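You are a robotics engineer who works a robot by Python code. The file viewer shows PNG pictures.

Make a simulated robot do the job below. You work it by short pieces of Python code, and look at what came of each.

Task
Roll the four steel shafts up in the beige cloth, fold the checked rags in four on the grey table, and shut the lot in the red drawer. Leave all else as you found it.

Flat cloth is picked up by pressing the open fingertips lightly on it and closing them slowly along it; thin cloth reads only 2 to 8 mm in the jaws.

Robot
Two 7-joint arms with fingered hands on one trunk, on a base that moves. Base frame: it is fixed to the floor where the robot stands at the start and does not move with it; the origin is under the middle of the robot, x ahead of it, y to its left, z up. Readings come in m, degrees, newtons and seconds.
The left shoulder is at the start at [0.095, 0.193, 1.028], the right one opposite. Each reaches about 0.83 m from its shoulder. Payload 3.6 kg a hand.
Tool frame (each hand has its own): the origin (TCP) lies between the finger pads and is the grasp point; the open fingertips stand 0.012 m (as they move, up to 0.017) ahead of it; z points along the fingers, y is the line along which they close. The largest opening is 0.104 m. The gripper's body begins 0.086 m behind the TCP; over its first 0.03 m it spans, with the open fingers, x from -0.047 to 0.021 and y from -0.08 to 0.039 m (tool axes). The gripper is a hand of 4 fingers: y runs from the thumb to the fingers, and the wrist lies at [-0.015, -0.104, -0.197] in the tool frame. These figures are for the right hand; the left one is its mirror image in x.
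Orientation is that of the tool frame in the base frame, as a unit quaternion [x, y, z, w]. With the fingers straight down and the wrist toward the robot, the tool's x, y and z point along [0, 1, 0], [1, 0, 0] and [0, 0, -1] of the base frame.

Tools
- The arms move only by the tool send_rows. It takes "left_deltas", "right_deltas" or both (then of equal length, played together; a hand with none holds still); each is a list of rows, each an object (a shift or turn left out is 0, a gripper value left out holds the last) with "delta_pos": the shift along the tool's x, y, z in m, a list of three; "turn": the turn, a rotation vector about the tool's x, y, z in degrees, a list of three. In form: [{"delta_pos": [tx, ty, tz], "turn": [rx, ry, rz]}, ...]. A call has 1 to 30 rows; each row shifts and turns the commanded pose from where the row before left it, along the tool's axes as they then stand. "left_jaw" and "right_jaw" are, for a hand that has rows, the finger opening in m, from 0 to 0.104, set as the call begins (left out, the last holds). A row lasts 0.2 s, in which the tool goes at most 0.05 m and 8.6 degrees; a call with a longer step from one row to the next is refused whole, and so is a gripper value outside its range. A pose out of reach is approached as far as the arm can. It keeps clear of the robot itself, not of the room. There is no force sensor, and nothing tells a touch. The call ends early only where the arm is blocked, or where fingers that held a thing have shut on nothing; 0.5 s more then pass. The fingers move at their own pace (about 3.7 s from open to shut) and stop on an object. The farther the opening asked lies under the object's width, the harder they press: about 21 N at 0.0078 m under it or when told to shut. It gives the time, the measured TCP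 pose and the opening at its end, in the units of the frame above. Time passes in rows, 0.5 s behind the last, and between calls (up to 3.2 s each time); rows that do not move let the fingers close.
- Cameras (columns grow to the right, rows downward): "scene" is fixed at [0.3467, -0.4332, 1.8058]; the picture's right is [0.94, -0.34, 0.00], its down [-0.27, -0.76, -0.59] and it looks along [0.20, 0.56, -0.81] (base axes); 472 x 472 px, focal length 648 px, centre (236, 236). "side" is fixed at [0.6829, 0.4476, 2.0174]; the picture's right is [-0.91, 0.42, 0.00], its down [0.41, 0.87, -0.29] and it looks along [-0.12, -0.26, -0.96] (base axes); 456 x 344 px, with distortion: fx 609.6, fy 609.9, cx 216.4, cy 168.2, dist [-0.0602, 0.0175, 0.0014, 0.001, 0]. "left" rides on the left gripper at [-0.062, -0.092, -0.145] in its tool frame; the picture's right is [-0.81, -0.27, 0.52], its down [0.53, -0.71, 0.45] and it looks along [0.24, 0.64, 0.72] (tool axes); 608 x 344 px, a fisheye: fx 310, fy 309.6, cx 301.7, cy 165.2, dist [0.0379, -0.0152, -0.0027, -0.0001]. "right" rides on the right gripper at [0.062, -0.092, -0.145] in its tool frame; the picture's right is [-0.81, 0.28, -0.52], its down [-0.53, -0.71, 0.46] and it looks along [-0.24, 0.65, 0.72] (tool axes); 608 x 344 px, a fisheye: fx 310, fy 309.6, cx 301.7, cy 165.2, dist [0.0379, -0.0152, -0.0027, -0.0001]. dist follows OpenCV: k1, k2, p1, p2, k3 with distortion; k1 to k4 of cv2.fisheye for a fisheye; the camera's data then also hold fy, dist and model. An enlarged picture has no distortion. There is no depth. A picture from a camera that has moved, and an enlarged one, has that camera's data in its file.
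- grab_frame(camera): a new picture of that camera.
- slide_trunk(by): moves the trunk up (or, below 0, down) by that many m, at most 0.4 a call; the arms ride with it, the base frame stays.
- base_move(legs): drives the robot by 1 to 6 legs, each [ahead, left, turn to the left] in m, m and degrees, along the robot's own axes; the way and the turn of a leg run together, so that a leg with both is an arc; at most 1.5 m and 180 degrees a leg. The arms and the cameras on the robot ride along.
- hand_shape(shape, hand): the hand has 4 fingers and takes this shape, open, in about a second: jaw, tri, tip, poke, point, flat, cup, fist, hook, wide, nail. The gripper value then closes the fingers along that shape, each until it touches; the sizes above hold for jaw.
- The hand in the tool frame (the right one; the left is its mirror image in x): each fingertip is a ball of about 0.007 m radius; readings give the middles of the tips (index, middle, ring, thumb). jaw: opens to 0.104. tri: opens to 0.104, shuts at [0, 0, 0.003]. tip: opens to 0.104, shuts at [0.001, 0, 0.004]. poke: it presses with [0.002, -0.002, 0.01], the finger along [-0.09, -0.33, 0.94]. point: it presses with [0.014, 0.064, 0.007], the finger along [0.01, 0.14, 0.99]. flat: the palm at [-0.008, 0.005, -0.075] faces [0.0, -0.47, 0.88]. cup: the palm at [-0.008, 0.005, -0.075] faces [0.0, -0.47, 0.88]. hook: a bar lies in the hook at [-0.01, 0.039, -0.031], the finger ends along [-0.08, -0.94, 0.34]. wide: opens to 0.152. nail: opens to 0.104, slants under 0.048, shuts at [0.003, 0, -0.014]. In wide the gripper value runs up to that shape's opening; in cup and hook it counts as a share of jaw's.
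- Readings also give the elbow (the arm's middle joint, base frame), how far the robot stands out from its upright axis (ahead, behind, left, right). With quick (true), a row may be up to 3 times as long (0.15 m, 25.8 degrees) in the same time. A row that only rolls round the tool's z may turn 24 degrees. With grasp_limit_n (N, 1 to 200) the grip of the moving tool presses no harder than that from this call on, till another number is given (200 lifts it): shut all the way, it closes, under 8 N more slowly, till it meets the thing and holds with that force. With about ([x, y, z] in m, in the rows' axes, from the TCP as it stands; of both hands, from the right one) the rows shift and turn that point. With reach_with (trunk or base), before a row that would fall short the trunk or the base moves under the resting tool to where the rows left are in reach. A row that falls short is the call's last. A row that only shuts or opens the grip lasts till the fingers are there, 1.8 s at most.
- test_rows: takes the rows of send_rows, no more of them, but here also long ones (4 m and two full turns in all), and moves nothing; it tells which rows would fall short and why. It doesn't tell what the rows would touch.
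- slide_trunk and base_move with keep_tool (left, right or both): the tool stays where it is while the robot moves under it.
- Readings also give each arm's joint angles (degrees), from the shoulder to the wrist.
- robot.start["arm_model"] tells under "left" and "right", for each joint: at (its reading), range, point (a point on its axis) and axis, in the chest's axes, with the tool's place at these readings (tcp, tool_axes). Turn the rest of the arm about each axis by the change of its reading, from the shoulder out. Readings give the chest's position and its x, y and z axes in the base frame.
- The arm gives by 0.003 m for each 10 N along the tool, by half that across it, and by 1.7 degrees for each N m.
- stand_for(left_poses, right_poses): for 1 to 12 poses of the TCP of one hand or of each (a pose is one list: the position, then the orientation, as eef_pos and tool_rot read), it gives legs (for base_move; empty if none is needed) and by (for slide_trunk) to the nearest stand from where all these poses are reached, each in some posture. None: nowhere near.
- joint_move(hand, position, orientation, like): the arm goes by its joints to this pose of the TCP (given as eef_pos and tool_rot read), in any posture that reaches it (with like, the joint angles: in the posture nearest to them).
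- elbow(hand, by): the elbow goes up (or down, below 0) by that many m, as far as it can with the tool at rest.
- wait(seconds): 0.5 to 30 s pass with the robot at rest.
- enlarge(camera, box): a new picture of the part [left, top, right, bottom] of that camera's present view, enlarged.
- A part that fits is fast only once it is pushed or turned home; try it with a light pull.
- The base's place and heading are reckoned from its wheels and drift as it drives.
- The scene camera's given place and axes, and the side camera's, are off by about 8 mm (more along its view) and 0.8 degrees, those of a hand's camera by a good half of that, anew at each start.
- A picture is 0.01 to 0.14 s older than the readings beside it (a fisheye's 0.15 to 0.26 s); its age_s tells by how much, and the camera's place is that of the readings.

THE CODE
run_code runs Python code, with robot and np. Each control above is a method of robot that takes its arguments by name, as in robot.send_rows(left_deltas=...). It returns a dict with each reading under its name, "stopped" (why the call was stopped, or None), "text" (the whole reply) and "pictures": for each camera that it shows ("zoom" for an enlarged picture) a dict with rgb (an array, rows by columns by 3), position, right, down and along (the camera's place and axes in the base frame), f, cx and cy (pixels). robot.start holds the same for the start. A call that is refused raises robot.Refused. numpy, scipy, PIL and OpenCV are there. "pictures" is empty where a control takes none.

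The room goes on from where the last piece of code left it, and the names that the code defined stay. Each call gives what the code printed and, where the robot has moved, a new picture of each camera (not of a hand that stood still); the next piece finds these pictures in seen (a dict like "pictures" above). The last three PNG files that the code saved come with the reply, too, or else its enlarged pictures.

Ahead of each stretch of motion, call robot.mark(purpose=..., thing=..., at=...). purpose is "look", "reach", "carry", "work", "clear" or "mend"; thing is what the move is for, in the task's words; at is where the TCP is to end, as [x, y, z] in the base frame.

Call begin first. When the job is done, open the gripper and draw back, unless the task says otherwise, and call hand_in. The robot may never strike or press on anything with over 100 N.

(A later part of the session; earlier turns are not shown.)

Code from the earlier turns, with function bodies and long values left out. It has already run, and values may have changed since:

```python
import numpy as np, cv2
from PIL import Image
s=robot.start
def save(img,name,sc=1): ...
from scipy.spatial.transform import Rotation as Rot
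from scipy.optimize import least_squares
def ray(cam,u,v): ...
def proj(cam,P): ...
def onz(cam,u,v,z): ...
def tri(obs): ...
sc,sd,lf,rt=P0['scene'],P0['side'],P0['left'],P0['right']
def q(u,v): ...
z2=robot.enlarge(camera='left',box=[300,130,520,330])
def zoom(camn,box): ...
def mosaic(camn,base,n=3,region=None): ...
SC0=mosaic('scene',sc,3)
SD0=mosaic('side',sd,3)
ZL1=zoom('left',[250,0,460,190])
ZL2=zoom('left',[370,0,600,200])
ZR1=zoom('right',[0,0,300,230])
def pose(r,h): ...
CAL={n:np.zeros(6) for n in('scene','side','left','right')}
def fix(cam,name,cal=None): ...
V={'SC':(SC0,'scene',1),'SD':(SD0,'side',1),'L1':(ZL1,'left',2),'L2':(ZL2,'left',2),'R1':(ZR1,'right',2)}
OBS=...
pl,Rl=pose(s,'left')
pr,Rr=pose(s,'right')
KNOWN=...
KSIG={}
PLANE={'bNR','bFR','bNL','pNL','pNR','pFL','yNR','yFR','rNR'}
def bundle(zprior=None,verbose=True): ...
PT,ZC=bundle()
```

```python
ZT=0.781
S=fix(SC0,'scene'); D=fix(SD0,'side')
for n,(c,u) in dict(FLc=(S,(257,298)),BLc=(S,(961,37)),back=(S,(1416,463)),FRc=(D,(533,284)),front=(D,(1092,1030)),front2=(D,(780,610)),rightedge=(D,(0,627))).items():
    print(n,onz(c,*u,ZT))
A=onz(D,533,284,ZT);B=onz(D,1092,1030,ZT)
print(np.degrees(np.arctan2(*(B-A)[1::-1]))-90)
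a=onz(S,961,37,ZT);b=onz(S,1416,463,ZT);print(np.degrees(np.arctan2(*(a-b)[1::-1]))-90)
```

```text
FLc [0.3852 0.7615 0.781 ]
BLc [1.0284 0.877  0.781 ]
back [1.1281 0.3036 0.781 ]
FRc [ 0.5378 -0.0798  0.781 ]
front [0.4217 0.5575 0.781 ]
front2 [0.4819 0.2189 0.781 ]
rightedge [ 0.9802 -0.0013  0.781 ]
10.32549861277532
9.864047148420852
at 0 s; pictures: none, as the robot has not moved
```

```python
TH=np.radians(10.15); O=np.array([0.5365,-0.0800,0.0])
EU=np.array([np.cos(TH),np.sin(TH),0]); EV=np.array([-np.sin(TH),np.cos(TH),0]); EZ=np.array([0,0,1.])
RT=Rot.from_euler('z',TH)
def W(u,v,h=0): return O+u*EU+v*EV+(ZT+h)*EZ
def T(p):
    p=np.array(p)-O; return np.array([p@EU,p@EV,p[2]-ZT])
def ortho(cam,u0,u1,v0,v1,h=0,res=0.0007,grid=0.05,name=None):
    us=np.arange(u1,u0,-res); vs=np.arange(v1,v0,-res)
    UU,VV=np.meshgrid(us,vs,indexing='ij')
    Pw=O+UU[...,None]*EU+VV[...,None]*EV+(ZT+h)*EZ
    uv=proj(cam,Pw.reshape(-1,3)).reshape(UU.shape+(2,)).astype(np.float32)-0.5
    img=cv2.remap(cam['rgb'],uv[...,0],uv[...,1],cv2.INTER_LINEAR)
    if grid:
        ov=img.copy()
        for u in np.arange(np.ceil(u0/grid)*grid,u1,grid):
            y=int(round((u1-u)/res)); cv2.line(ov,(0,y),(img.shape[1],y),(0,255,255),1)
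        for v in np.arange(np.ceil(v0/grid)*grid,v1,grid):
            x=int(round((v1-v)/res)); cv2.line(ov,(x,0),(x,img.shape[0]),(0,255,255),1)
        img=cv2.addWeighted(ov,0.3,img,0.7,0)
        for u in np.arange(np.ceil(u0/grid)*grid,u1,grid):
            y=int(round((u1-u)/res)); cv2.putText(img,'%.2f'%u,(2,y-2),0,0.45,(255,255,0),1)
        for v in np.arange(np.ceil(v0/grid)*grid,v1,grid):
            x=int(round((v1-v)/res)); cv2.putText(img,'%.2f'%v,(x+2,14),0,0.45,(255,255,0),1)
    if name: save(img,name)
    return img
ortho(S,-0.1,0.72,-0.05,0.9,name='a.png')
for n in PT: print(n,T(PT[n]))
for n,u in dict(bFL=(814,418),rFR=(742,387),rFL=(580,198),rNL=(290,313),gNL=(627,177),gNR=(776,367),gFR=(1059,259),gFL=(895,86),yNL=(830,382),yFL=(1111,271)).items():
    print(n,T(onz(S,*u,ZC)))
print('pFR',T(onz(fix(ZR1,'right'),1203/2,358/2,ZC)))
print('robot',T([0,0,ZT]))
```

```text
bNR [0.0198 0.2894 0.0008]
bFR [0.3006 0.2843 0.0018]
bNL [0.0212 0.5318 0.0009]
pNL [0.2966 0.2671 0.0009]
pNR [0.298  0.0174 0.0012]
pFL [0.548  0.266  0.0011]
yNR [0.329  0.3022 0.0011]
yFR [0.5787 0.2978 0.0008]
rNR [0.0207 0.5764 0.0011]
s1L [0.0552 0.208  0.0259]
s1R [0.0553 0.0598 0.0282]
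s2L [0.1095 0.2083 0.0259]
s2R [0.1086 0.0609 0.028 ]
s3L [0.1632 0.2087 0.0264]
s3R [0.163  0.0609 0.0274]
s4L [0.2171 0.2092 0.0259]
s4R [0.2168 0.0613 0.0272]
floorX [-0.2006 -0.1812 -0.7805]
Lthumb [-0.1064  0.4337  0.1677]
Lindex [0.0098 0.4064 0.1669]
Lmid [0.0132 0.4236 0.1669]
Rthumb [-0.1334  0.0008  0.136 ]
Rindex [-0.0159 -0.0141  0.1351]
bFL [0.3029 0.5269 0.001 ]
rFR [0.2736 0.5809 0.001 ]
rFL [0.2687 0.8321 0.001 ]
rNL [0.0147 0.8251 0.001 ]
gNL [0.3137 0.8359 0.001 ]
gNR [0.306  0.5862 0.001 ]
gFR [0.5573 0.5774 0.001 ]
gFL [0.5656 0.8256 0.001 ]
yNL [0.3324 0.5525 0.001 ]
yFL [0.5838 0.5458 0.001 ]
pFR [0.5483 0.0178 0.001 ]
robot [-0.514   0.1733  0.    ]
at 0 s; pictures: a.png
```

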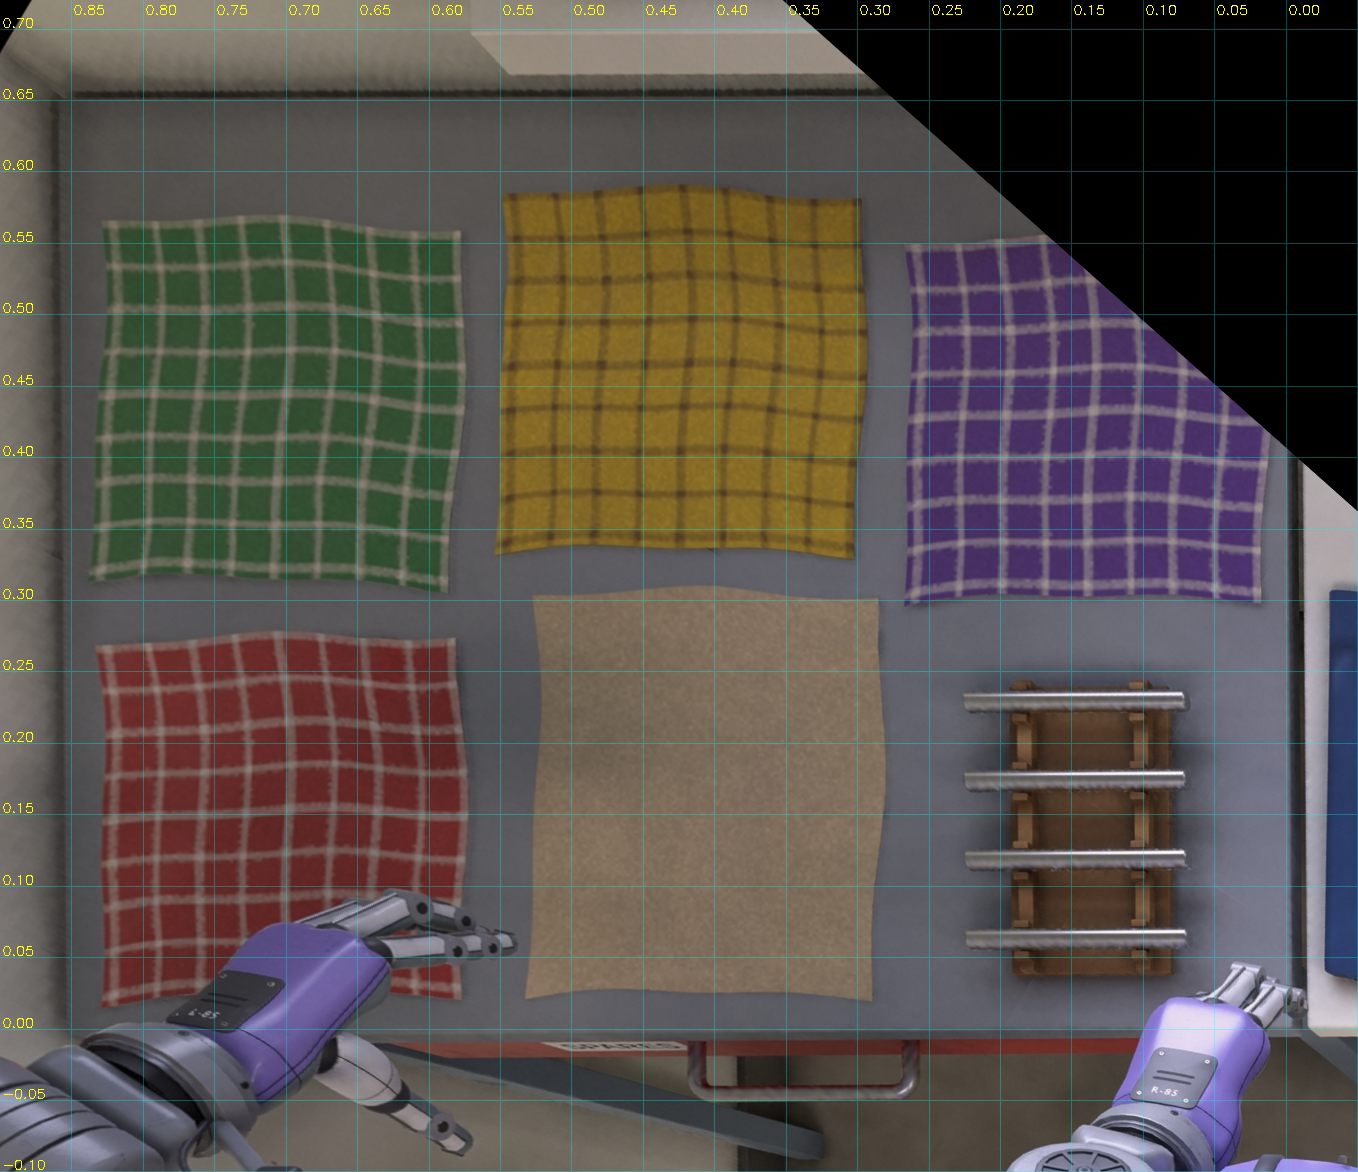

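```python
def onplane(cam,u,v,axis,val):
    o,d=ray(cam,u,v); ot=T(o); dt=RT.inv().apply(d); return ot+dt*(val-ot[axis])/dt[axis]
L1=fix(ZL1,'left');L2=fix(ZL2,'left');R1=fix(ZR1,'right'); Z2=fix(z2['pictures']['zoom'],'left')
print('red thing on wall',onplane(S,3,125,1,0.865))
print('wall floor line',T(onz(S,220,918,0)),T(onz(S,30,1008,0)),T(onz(S,425,822,0)))
def tt(obs):
    p,e=tri(obs); return T(p),e
print('drawer bottom right corner',tt([(L2,670/2,712/2),(R1,862/2,917/2)]))
print('handle right root',tt([(L2,243/2,1005/2),(R1,245/2,658/2),(S,603,873),(Z2,328,175)]))
print('handle left root',tt([(S,497,703),(Z2,120,345)]))
print('handle right bend',tt([(L2,302/2,1072/2),(R1,140/2,718/2),(S,553,889),(Z2,373,222),(D,801,619)]))
print('handle left bend',tt([(S,452,727),(Z2,158,392),(D,933,793)]))
print('drawer left', onplane(S,370,512,0,0.005),onplane(S,362,490,0,0.005))
print('sill', [onplane(S,*u,0,0.66) for u in[(1325,160)]],[onplane(S,*u,0,uu) for u in[(1207,207),(1200,240)] for uu in (0.58,0.6,0.62)])
print('leg L foot',T(onz(S,445,853,0)), 'leg R foot',T(onz(L2,541/2,1088/2,0)))
print('knee R', tri([(S,215,1340),(D,932,245)]))
AM=s['arm_model']
def fk(h,qd):
    m=AM[h]; R=np.eye(3); t=np.zeros(3); pts=[]; axs=[]
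    for i in range(7):
        p=np.array(m['point'][i]); a=np.array(m['axis'][i]); a=a/np.linalg.norm(a)
        pts.append(R@p+t); axs.append(R@a)
        Ri=Rot.from_rotvec(a*np.radians(qd[i]-m['at'][i])).as_matrix()
        t=R@(p-Ri@p)+t; R=R@Ri
    return R@np.array(m['tcp'])+t, R@np.array(m['tool_axes']).T, np.array(pts), np.array(axs)
for h in('left','right'):
    p,R,pts,ax=fk(h,s[h+' joint angles'] if h+' joint angles' in s else s[h+'_joint angles'])
    C=np.array(s['chest axes']).T; c=np.array(s['chest position'])
    print(h,C@p+c,(C@pts.T).T+c)
ZL3=zoom('left',[100,200,330,344]); save(ZL3['rgb'],'a.png',1.5)
ZR2=zoom('right',[250,0,608,200]); save(ZR2['rgb'],'b.png',1.5)
ZL4=zoom('left',[0,0,300,200]); save(ZL4['rgb'],'c.png',1.5)
```

```text
red thing on wall [-0.1347  0.865   0.206 ]
wall floor line [-0.2087  0.8601 -0.781 ] [-0.4192  0.8579 -0.781 ] [ 0.0324  0.8612 -0.781 ]
drawer bottom right corner (array([ 0.0139,  0.0724, -0.1283]), [0.0009, 0.0009])
handle right root (array([ 0.0081,  0.3049, -0.074 ]), [0.0002, 0.0006, 0.0014, 0.001])
handle left root (array([ 0.0076,  0.4653, -0.0755]), [0.0, 0.0])
handle right bend (array([-0.0263,  0.3085, -0.0743]), [0.0023, 0.001, 0.0014, 0.0004, 0.0032])
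handle left bend (array([-0.0267,  0.4634, -0.0787]), [0.0016, 0.0014, 0.001])
drawer left [ 0.005   0.6838 -0.0848] [ 0.005   0.6926 -0.0684]
sill [array([0.66  , 0.4385, 0.1484])] [array([0.58  , 0.4606, 0.1251]), array([0.6   , 0.4794, 0.1035]), array([0.62  , 0.4981, 0.0818]), array([0.58  , 0.4597, 0.0963]), array([0.6   , 0.4784, 0.074 ]), array([0.62  , 0.4972, 0.0517])]
leg L foot [ 0.0345  0.8136 -0.781 ] leg R foot [ 0.0358  0.0408 -0.781 ]
knee R (array([ 0.2103, -0.0054,  0.7053]), [0.0214, 0.0214])
left [0.4155 0.3279 0.9511] [[0.0948 0.1246 1.0283]
 [0.0948 0.1926 1.0283]
 [0.0987 0.2843 1.0101]
 [0.1319 0.5006 0.9841]
 [0.201  0.4653 1.0417]
 [0.3108 0.3432 1.1483]
 [0.3441 0.3431 1.1044]]
right [ 0.4648 -0.1034  0.9187] [[ 0.0948 -0.1246  1.0283]
 [ 0.0948 -0.1926  1.0283]
 [ 0.1594 -0.2601  1.0318]
 [ 0.3301 -0.3985  1.0495]
 [ 0.359  -0.31    1.0758]
 [ 0.3604 -0.1183  1.1159]
 [ 0.3934 -0.1183  1.072 ]]
at 0 s; pictures: a.png, b.png, c.png
```

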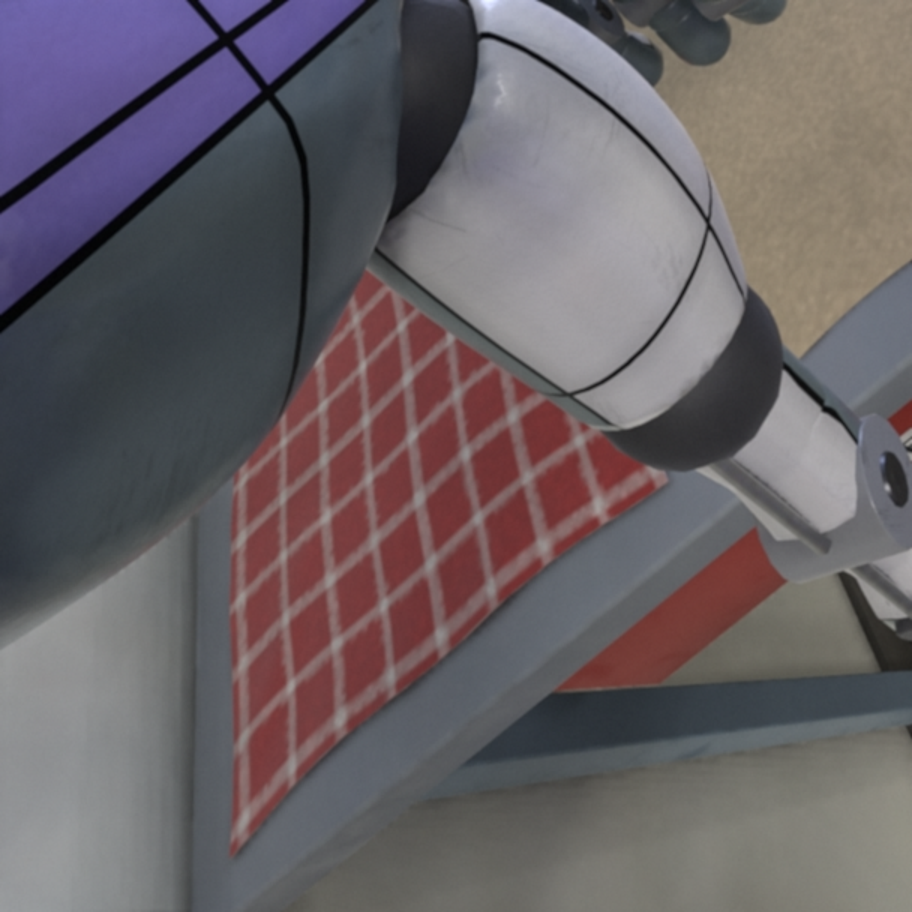

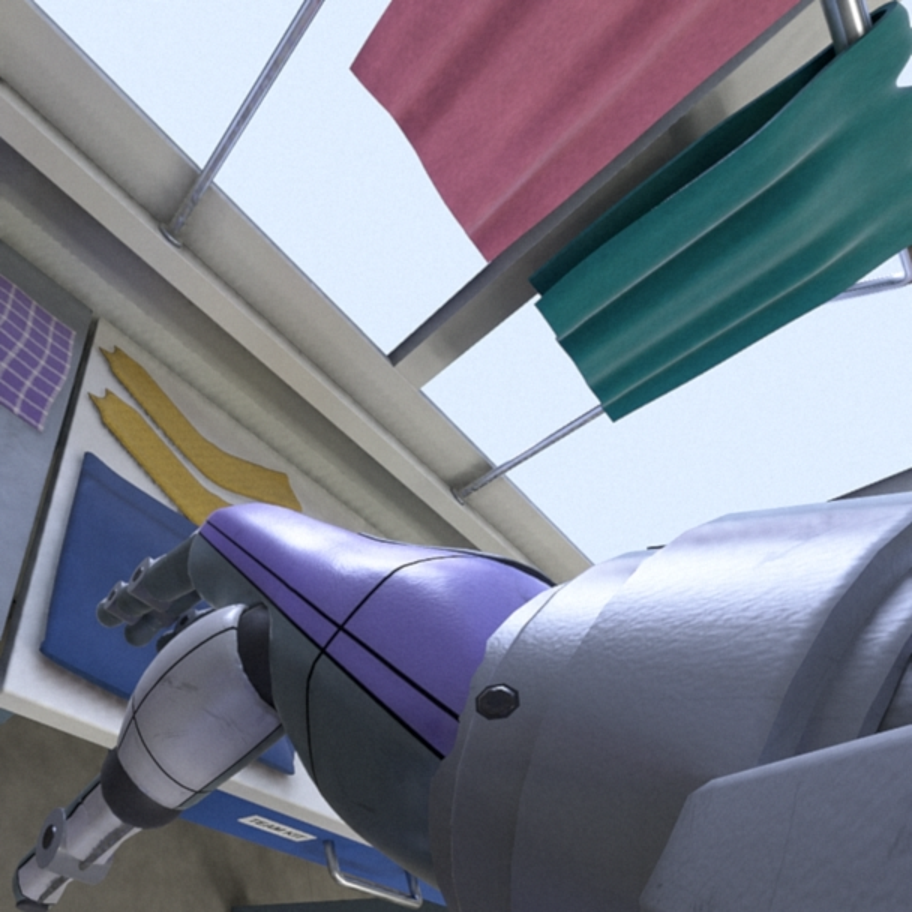

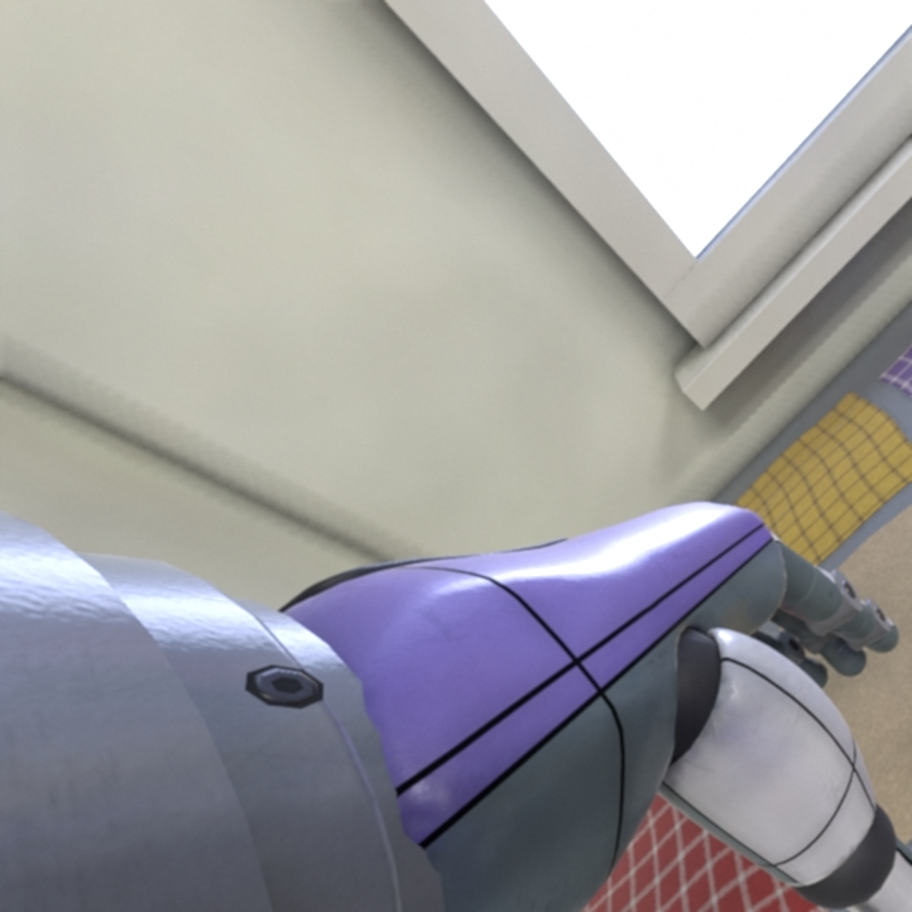

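```python
L4=fix(ZL4,'left'); R2=fix(ZR2,'right')
print('sill top corner',tt([(S,1207,207),(L4,674/1.5,375/1.5)]),'bottom',tt([(S,1200,240),(L4,703/1.5,410/1.5)]))
print('knee L', tri([(S,205,1335),(D,1030,440)]))
print('post foot',[onplane(R2,172/1.5,238/1.5,2,h) for h in (0.02,0.1,0.13)])
print('red thing in left cam',proj(fix(lf,'left'),W(-0.135,0.865,0.206)))
z=zoom('scene',[0,10,80,90]); save(z['rgb'],'a.png',1.5)
save(lf['rgb'],'b.png',2)
print(robot.test_rows(right_deltas=[{'delta_pos':[0.1,0.1,0]}]))
print(robot.stand_for(right_poses=[list(W(0.55,0.04,0.01))+list((RT*Rr).as_quat())],left_poses=[list(W(0.55,0.25,0.01))+list((RT*Rr).as_quat())]))
```

```text
sill top corner (array([0.5546, 0.4396, 0.156 ]), [0.0044, 0.0044]) bottom (array([0.5676, 0.4486, 0.111 ]), [0.0009, 0.0009])
knee L (array([0.1495, 0.1102, 0.4452]), [0.0035, 0.0035])
post foot [array([ 1.208, -0.112,  0.02 ]), array([ 0.7951, -0.0579,  0.1   ]), array([ 0.6403, -0.0376,  0.13  ])]
red thing in left cam [[ 41.1371 465.6415]]
{'stopped': None, 'text': 'every row is in reach\nright fingertips at the last pose, as now bent (base frame): [[0.623, 0.003, 0.916], [0.624, -0.014, 0.915], [0.624, -0.031, 0.919], [0.506, -0.003, 0.917]]', 'every row is in reach': '', 'right fingertips at the last pose, as now bent (base frame)': [[0.623, 0.003, 0.916], [0.624, -0.014, 0.915], [0.624, -0.031, 0.919], [0.506, -0.003, 0.917]], 'pictures': {}}
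{'stopped': None, 'text': 'legs: [[0.45, 0.225, 0.0]]\nby: 0.1', 'legs': [[0.45, 0.225, 0.0]], 'by': 0.1, 'pictures': {}}
at 0 s; pictures: scene, side, a.png, b.png
```

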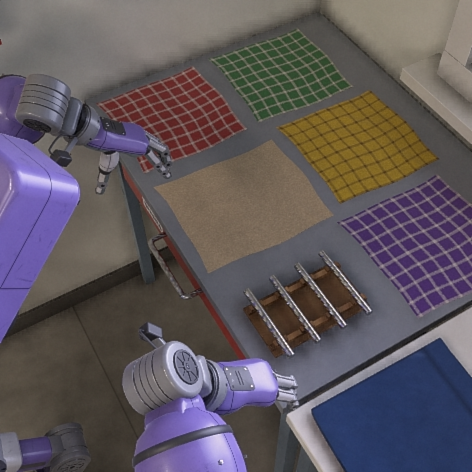

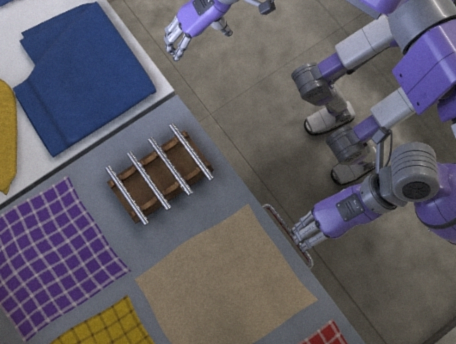

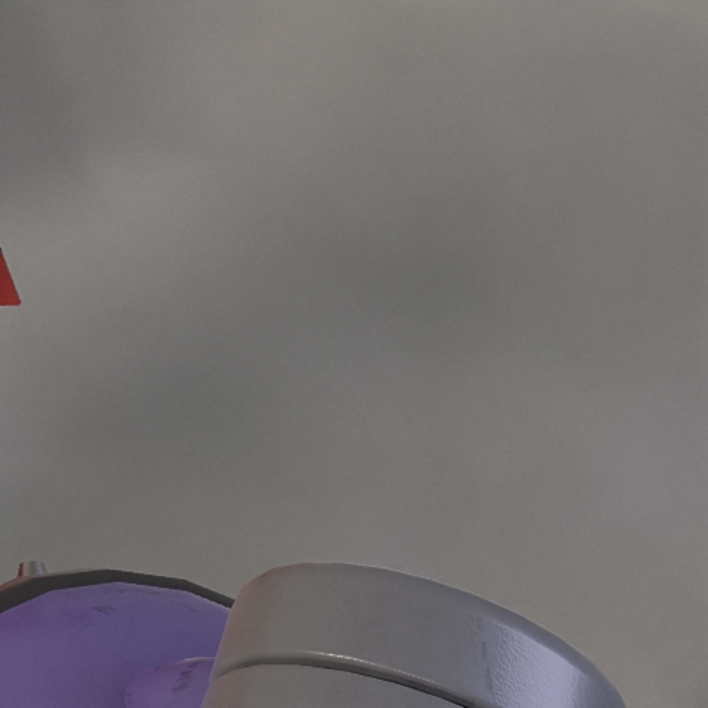

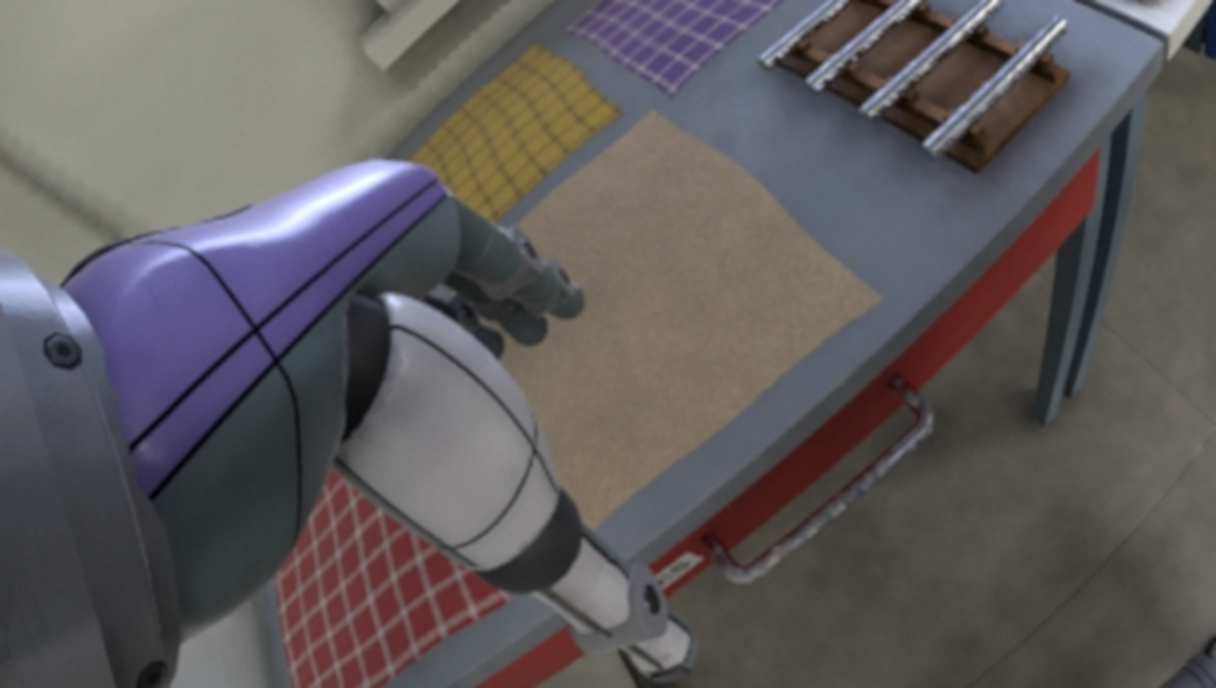

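```python
R0=Rot.from_matrix(np.array([[0,1,0],[1,0,0],[0,0,-1.]]).T)
def RO(yaw=0,pitch=0,roll=0):
    # table frame; yaw: to the left; pitch>0: hand leans forward (top away from the robot); roll>0: top of the hand goes to the right
    return Rot.from_euler('z',yaw,degrees=True)*Rot.from_euler('y',pitch,degrees=True)*Rot.from_euler('x',roll,degrees=True)*R0
def ik(h,chest,p,R,q0,elb=None,w=0.02):
    c,C=chest; pt=C.T@(p-c); Rt=C.T@R.as_matrix(); rg=np.array(AM[h]['range'])
    def res(qd):
        pp,RR,pts,_=fk(h,qd)
        r=list((pp-pt)*100)+list(Rot.from_matrix(Rt.T@RR).as_rotvec()*20)
        r+=list(w*((qd-rg.mean(1))/(rg[:,1]-rg[:,0])*2)**2)+list(0.0002*(qd-q0))
        if elb is not None: r.append(((C@pts[3]+c)[2]-elb)*5)
        return np.array(r)
    o=least_squares(res,np.clip(q0,rg[:,0]+1,rg[:,1]-1),bounds=(rg[:,0],rg[:,1]))
    pp,RR,pts,_=fk(h,o.x)
    return o.x,np.linalg.norm(pp-pt)+0.1*np.linalg.norm(Rot.from_matrix(Rt.T@RR).as_rotvec()),(C@pts.T).T+c
def chestT(u,v,hd,x=0.0787,z=1.0402,bow=36.45):
    Rz=Rot.from_euler('z',hd,degrees=True)
    return np.array([u,v,z-ZT])+Rz.apply([x,0,0]),(Rz*Rot.from_euler('y',-bow,degrees=True)).as_matrix()
print(np.array(s['chest axes']).T, chestT(0,0,0)[1])
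```

```text
[[ 0.8043  0.      0.5942]
 [ 0.      1.      0.    ]
 [-0.5942  0.      0.8043]] [[ 0.8044 -0.     -0.5941]
 [ 0.      1.     -0.    ]
 [ 0.5941  0.      0.8044]]
at 0 s; pictures: none, as the robot has not moved
```

```python
def chestT(u,v,hd,x=0.0787,z=1.0402,bow=36.45):
    Rz=Rot.from_euler('z',hd,degrees=True)
    return np.array([u,v,z-ZT])+Rz.apply([x,0,0]),(Rz*Rot.from_euler('y',bow,degrees=True)).as_matrix()
qL=np.array(s['left_joint angles']); qR=np.array(s['right_joint angles'])
tests=[('right',(0.055,0.137,0.03),RO()),('right',(0.217,0.137,0.03),RO()),('right',(0.08,0.41,0.015),RO()),('right',(0.16,0.41,0.015),RO()),
('right',(0.045,0.31,0.01),RO()),('left',(0.045,0.51,0.01),RO()),('right',(0.28,0.31,0.01),RO()),('left',(0.28,0.51,0.01),RO()),('right',(0.15,0.31,0.03),RO(0,30)),('left',(0.15,0.51,0.03),RO(0,30)),('right',(0.0,0.31,0.03),RO(0,-20)),('left',(0.0,0.51,0.03),RO(0,-20))]
for base,kw in [((-0.40,0.25,0),{}),((-0.36,0.25,0),dict(z=1.14,x=0.06,bow=28))]:
    print(base,kw)
    for h,p,R in tests:
        qq,e,pts=ik(h,chestT(*base,**kw),np.array(p),R,qL if h=='left' else qR)
        print(h,p,np.round(qq),round(e,4),pts[3])
```

```text
(-0.4, 0.25, 0) {}
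right (0.055, 0.137, 0.03) [ 118.   51.  -86.  139. -132.   91.  -93.] 0.0 [-0.0863 -0.165   0.2179]
right (0.217, 0.137, 0.03) [ 121.   40.  -86.  102. -128.   75. -114.] 0.0 [-0.0475 -0.1192  0.223 ]
right (0.08, 0.41, 0.015) [ 128.   -4.  -97.   97. -126.   91.  -76.] 0.0 [0.0038 0.1095 0.2505]
right (0.16, 0.41, 0.015) [ 126.   -5.  -96.   81. -127.   83.  -90.] 0.0 [0.0034 0.1117 0.2414]
right (0.045, 0.31, 0.01) [ 127.   13.  -98.  122. -129.   95.  -70.] 0.0 [0.0054 0.0155 0.2457]
left (0.045, 0.51, 0.01) [ 50.  69. -14. 140.  47. -82.  51.] 0.0 [-0.2506  0.7312  0.1381]
right (0.28, 0.31, 0.01) [ 123.    5.  -93.   65. -125.   69. -112.] 0.0 [0.0076 0.0602 0.2289]
left (0.28, 0.51, 0.01) [ 89.  36. -33.  83.  39. -79.  22.] 0.0 [-0.0818  0.6119  0.1072]
right (0.15, 0.31, 0.03) [ 125.    7.  -87.   72.  -98.   89. -116.] 0.0 [0.008  0.0477 0.2433]
left (0.15, 0.51, 0.03) [  98.   44.  -45.   89.   64. -107.   31.] 0.0 [-0.0854  0.6448  0.1525]
right (0.0, 0.31, 0.03) [ 134.    0. -110.  135. -139.  113.  -46.] 0.0 [0.0057 0.0831 0.2771]
left (0.0, 0.51, 0.03) [-66.  78.  82. 144.  30. -37.  68.] 0.0562 [-0.3417  0.7538  0.2514]
(-0.36, 0.25, 0) {'z': 1.14, 'x': 0.06, 'bow': 28}
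right (0.055, 0.137, 0.03) [  97.   50.  -97.  138. -154.   86.  -87.] 0.0 [-0.0768 -0.1637  0.2654]
right (0.217, 0.137, 0.03) [ 103.   40.  -93.  103. -140.   67. -105.] 0.0 [-0.0341 -0.1215  0.2821]
right (0.08, 0.41, 0.015) [ 107.   -6. -106.   96. -138.   88.  -70.] 0.0 [0.0183 0.1183 0.2855]
right (0.16, 0.41, 0.015) [ 107.   -6. -103.   80. -137.   78.  -83.] 0.0 [0.0182 0.117  0.284 ]
right (0.045, 0.31, 0.01) [ 107.   11. -109.  119. -144.   93.  -65.] 0.0 [0.0213 0.0264 0.2786]
left (0.045, 0.51, 0.01) [ 18.  60. -11. 137.  28. -71.  48.] 0.0 [-0.2806  0.7109  0.1877]
right (0.28, 0.31, 0.01) [ 106.    5.  -99.   66. -134.   63. -103.] 0.0 [0.0232 0.0598 0.28  ]
left (0.28, 0.51, 0.01) [ 67.  35. -32.  84.  33. -69.  23.] 0.0 [-0.097   0.6109  0.1611]
right (0.15, 0.31, 0.03) [ 108.    8.  -93.   76. -105.   80. -111.] 0.0 [0.0255 0.0408 0.2933]
left (0.15, 0.51, 0.03) [ 74.  45. -43.  92.  57. -97.  30.] 0.0 [-0.0983  0.65    0.2037]
right (0.0, 0.31, 0.03) [ 110.   -4. -124.  128. -155.  115.  -42.] 0.0 [0.0217 0.1033 0.2889]
left (0.0, 0.51, 0.03) [-27.  78.   4. 144. -25. -49.  93.] 0.019 [-0.3192  0.7478  0.2889]
at 0 s; pictures: none, as the robot has not moved
```

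```python
for h,p,R in tests[1:8]:
    qq,e,pts=ik(h,chestT(-0.44,0.28,0),np.array(p),R,qL if h=='left' else qR)
    print(h,p,np.round(qq),round(e,4),pts[3])
LAST=s
def base_to(u,v,hd):
    x,y,th=LAST['robot x, y, heading']; tgt=W(u,v)[:2]-np.array([x,y])
    c,sn=np.cos(np.radians(th)),np.sin(np.radians(th))
    return [float(c*tgt[0]+sn*tgt[1]),float(-sn*tgt[0]+c*tgt[1]),float(np.degrees(TH)+hd-th)]
leg=base_to(-0.44,0.28,0); print(leg)
robot.mark(purpose='reach',thing='steel shafts',at=[float(a) for a in W(0.055,0.137,0.03)])
LAST=robot.base_move(legs=[leg]); print(LAST['text'])
```

```text
right (0.217, 0.137, 0.03) [ 121.   39.  -85.   92. -125.   70. -122.] 0.0 [-0.0867 -0.088   0.223 ]
right (0.08, 0.41, 0.015) [ 127.    2.  -96.   96. -127.   87.  -83.] 0.0 [-0.0325  0.1075  0.2449]
right (0.16, 0.41, 0.015) [ 125.   -1.  -95.   77. -127.   79.  -97.] 0.0 [-0.0338  0.1208  0.2377]
right (0.045, 0.31, 0.01) [ 125.   20.  -96.  119. -131.   91.  -80.] 0.0 [-0.0424  0.0074  0.2352]
left (0.045, 0.51, 0.01) [ 65.  58. -27. 133.  43. -90.  49.] 0.0 [-0.2368  0.729   0.1034]
right (0.28, 0.31, 0.01) [ 123.    4.  -92.   54. -122.   64. -122.] 0.0 [-0.0326  0.0947  0.2268]
left (0.28, 0.51, 0.01) [ 95.  28. -36.  70.  36. -77.  20.] 0.0 [-0.0896  0.6019  0.1202]
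[0.05383304424663865, 0.12027272264923046, 10.25]
time: 5.9
left_eef_pos: [0.3939, 0.5219, 0.9514]
left_tool_rot: [0.641, 0.768, 0.0, 0.001]
left_opening: 0.1037
left_shape: jaw
left_fingertips: [[-0.0055, 0.0581, 0.0037], [0.0117, 0.0585, 0.0042], [0.0282, 0.0595, -0.0005], [0.0003, -0.0589, 0.0024]]
left_joint angles: [48.7, 78.5, 22.9, 133.9, 80.9, -95.5, 38.8]
left_elbow: [0.084, 0.641, 0.984]
right_eef_pos: [0.5197, 0.1068, 0.9188]
right_tool_rot: [0.64, 0.768, 0.0, 0.0]
right_opening: 0.1037
right_shape: jaw
right_fingertips: [[0.0058, 0.0581, 0.0025], [-0.0109, 0.0585, 0.0043], [-0.0282, 0.0585, 0.0], [-0.0003, -0.0593, 0.0017]]
right_joint angles: [129.6, 46.1, -73.5, 133.9, -112.7, 99.2, -97.5]
right_elbow: [0.44, -0.208, 1.05]
trunk travel left (down, up): [-0.256, 0.28]
robot x, y, heading: [0.0432, 0.1259, 10.3]
stands out: [0.54, 0.29, 0.57, 0.47]
chest position: [0.1214, 0.1388, 1.0402]
chest axes: [[0.7911, 0.1445, -0.5944], [-0.1796, 0.9837, 0.0001], [0.5847, 0.1066, 0.8042]]
at 6 s; pictures: scene, right, left, side
```

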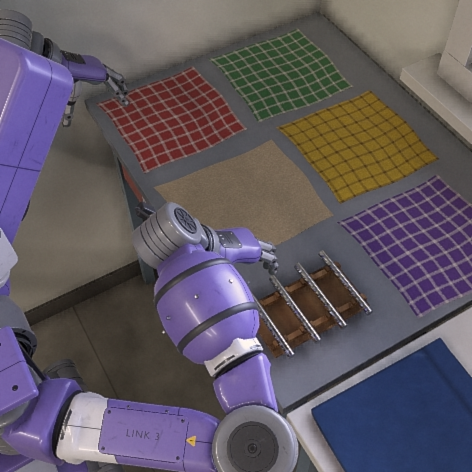

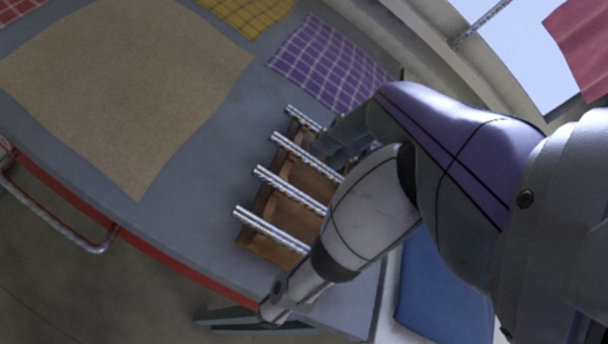

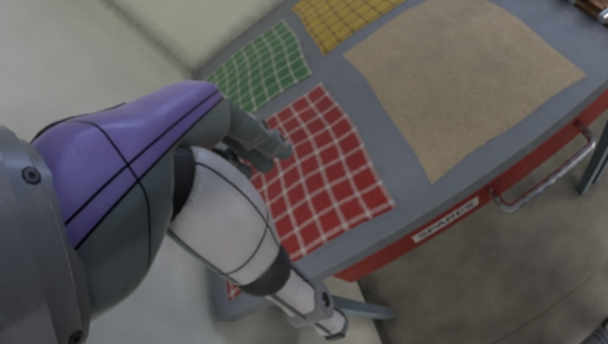

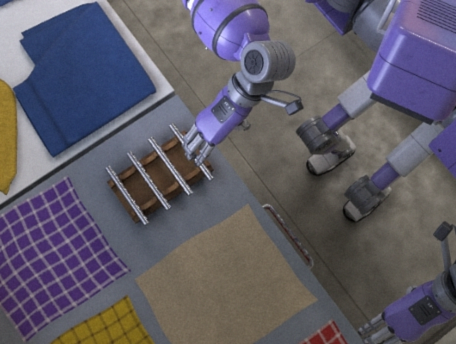

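```python
ZR3=zoom('right',[90,0,350,260]); ZL5=zoom('left',[290,0,608,230]); ZS1=zoom('side',[150,80,270,200])
def mark(cam,name,pts,sc_=2,fn='a.png',r=0):
    c=fix(cam,name); img=np.array(Image.fromarray(cam['rgb']).resize((int(cam['rgb'].shape[1]*sc_),int(cam['rgb'].shape[0]*sc_)),Image.BICUBIC))
    for n,P in pts.items():
        u=proj(c,P)[0]*sc_
        if 0<=u[0]<img.shape[1] and 0<=u[1]<img.shape[0]:
            cv2.circle(img,(int(u[0]),int(u[1])),2,(255,0,0),-1); print(fn,n,np.round(u,1))
    save(img,fn)
def tips(r,h):
    p,R=pose(r,h); return {h[0]+n:p+R.apply(t) for n,t in zip(('idx','mid','ring','thumb'),r[h+'_fingertips'])}
mark(ZR3,'right',{**PT,**tips(LAST,'right')},2,'a.png'); mark(ZL5,'left',PT,2,'b.png'); mark(ZS1,'side',tips(LAST,'right'),2,'c.png')
```

```text
a.png bNR [349.2 955. ]
a.png bFR [838.2 379.6]
a.png pNL [870.8 413.8]
a.png pFL [1043.3  181.1]
a.png yNR [826.6 319.4]
a.png yFR [1011.   122.2]
a.png s1L [762.1 969. ]
a.png s2L [843.  811.2]
a.png s3L [908.1 685.2]
a.png s4L [959.7 582.6]
a.png ridx [1070.4  733.9]
a.png rmid [1133.   782.8]
a.png rring [1213.7  819.1]
b.png bNR [937.5 538.7]
b.png bFR [442.8 332.8]
b.png bNL [333.2 874.5]
b.png pNL [473.7 316.2]
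b.png pFL [270.8 245.1]
b.png yNR [388.6 342.2]
b.png yFR [222.  265.9]
b.png rNR [247.4 923.8]
b.png s1L [1120.7  288.7]
b.png s2L [941.2 260.4]
b.png s3L [804.7 237.3]
b.png s4L [694.3 221.7]
b.png Lindex [725.1 338.8]
b.png Lmid [634.5 386.8]
c.png ridx [384.6 478.9]
c.png rmid [355. 442.]
c.png rring [324.7 397.7]
c.png rthumb [661.  269.8]
at 6 s; pictures: a.png, b.png, c.png
```

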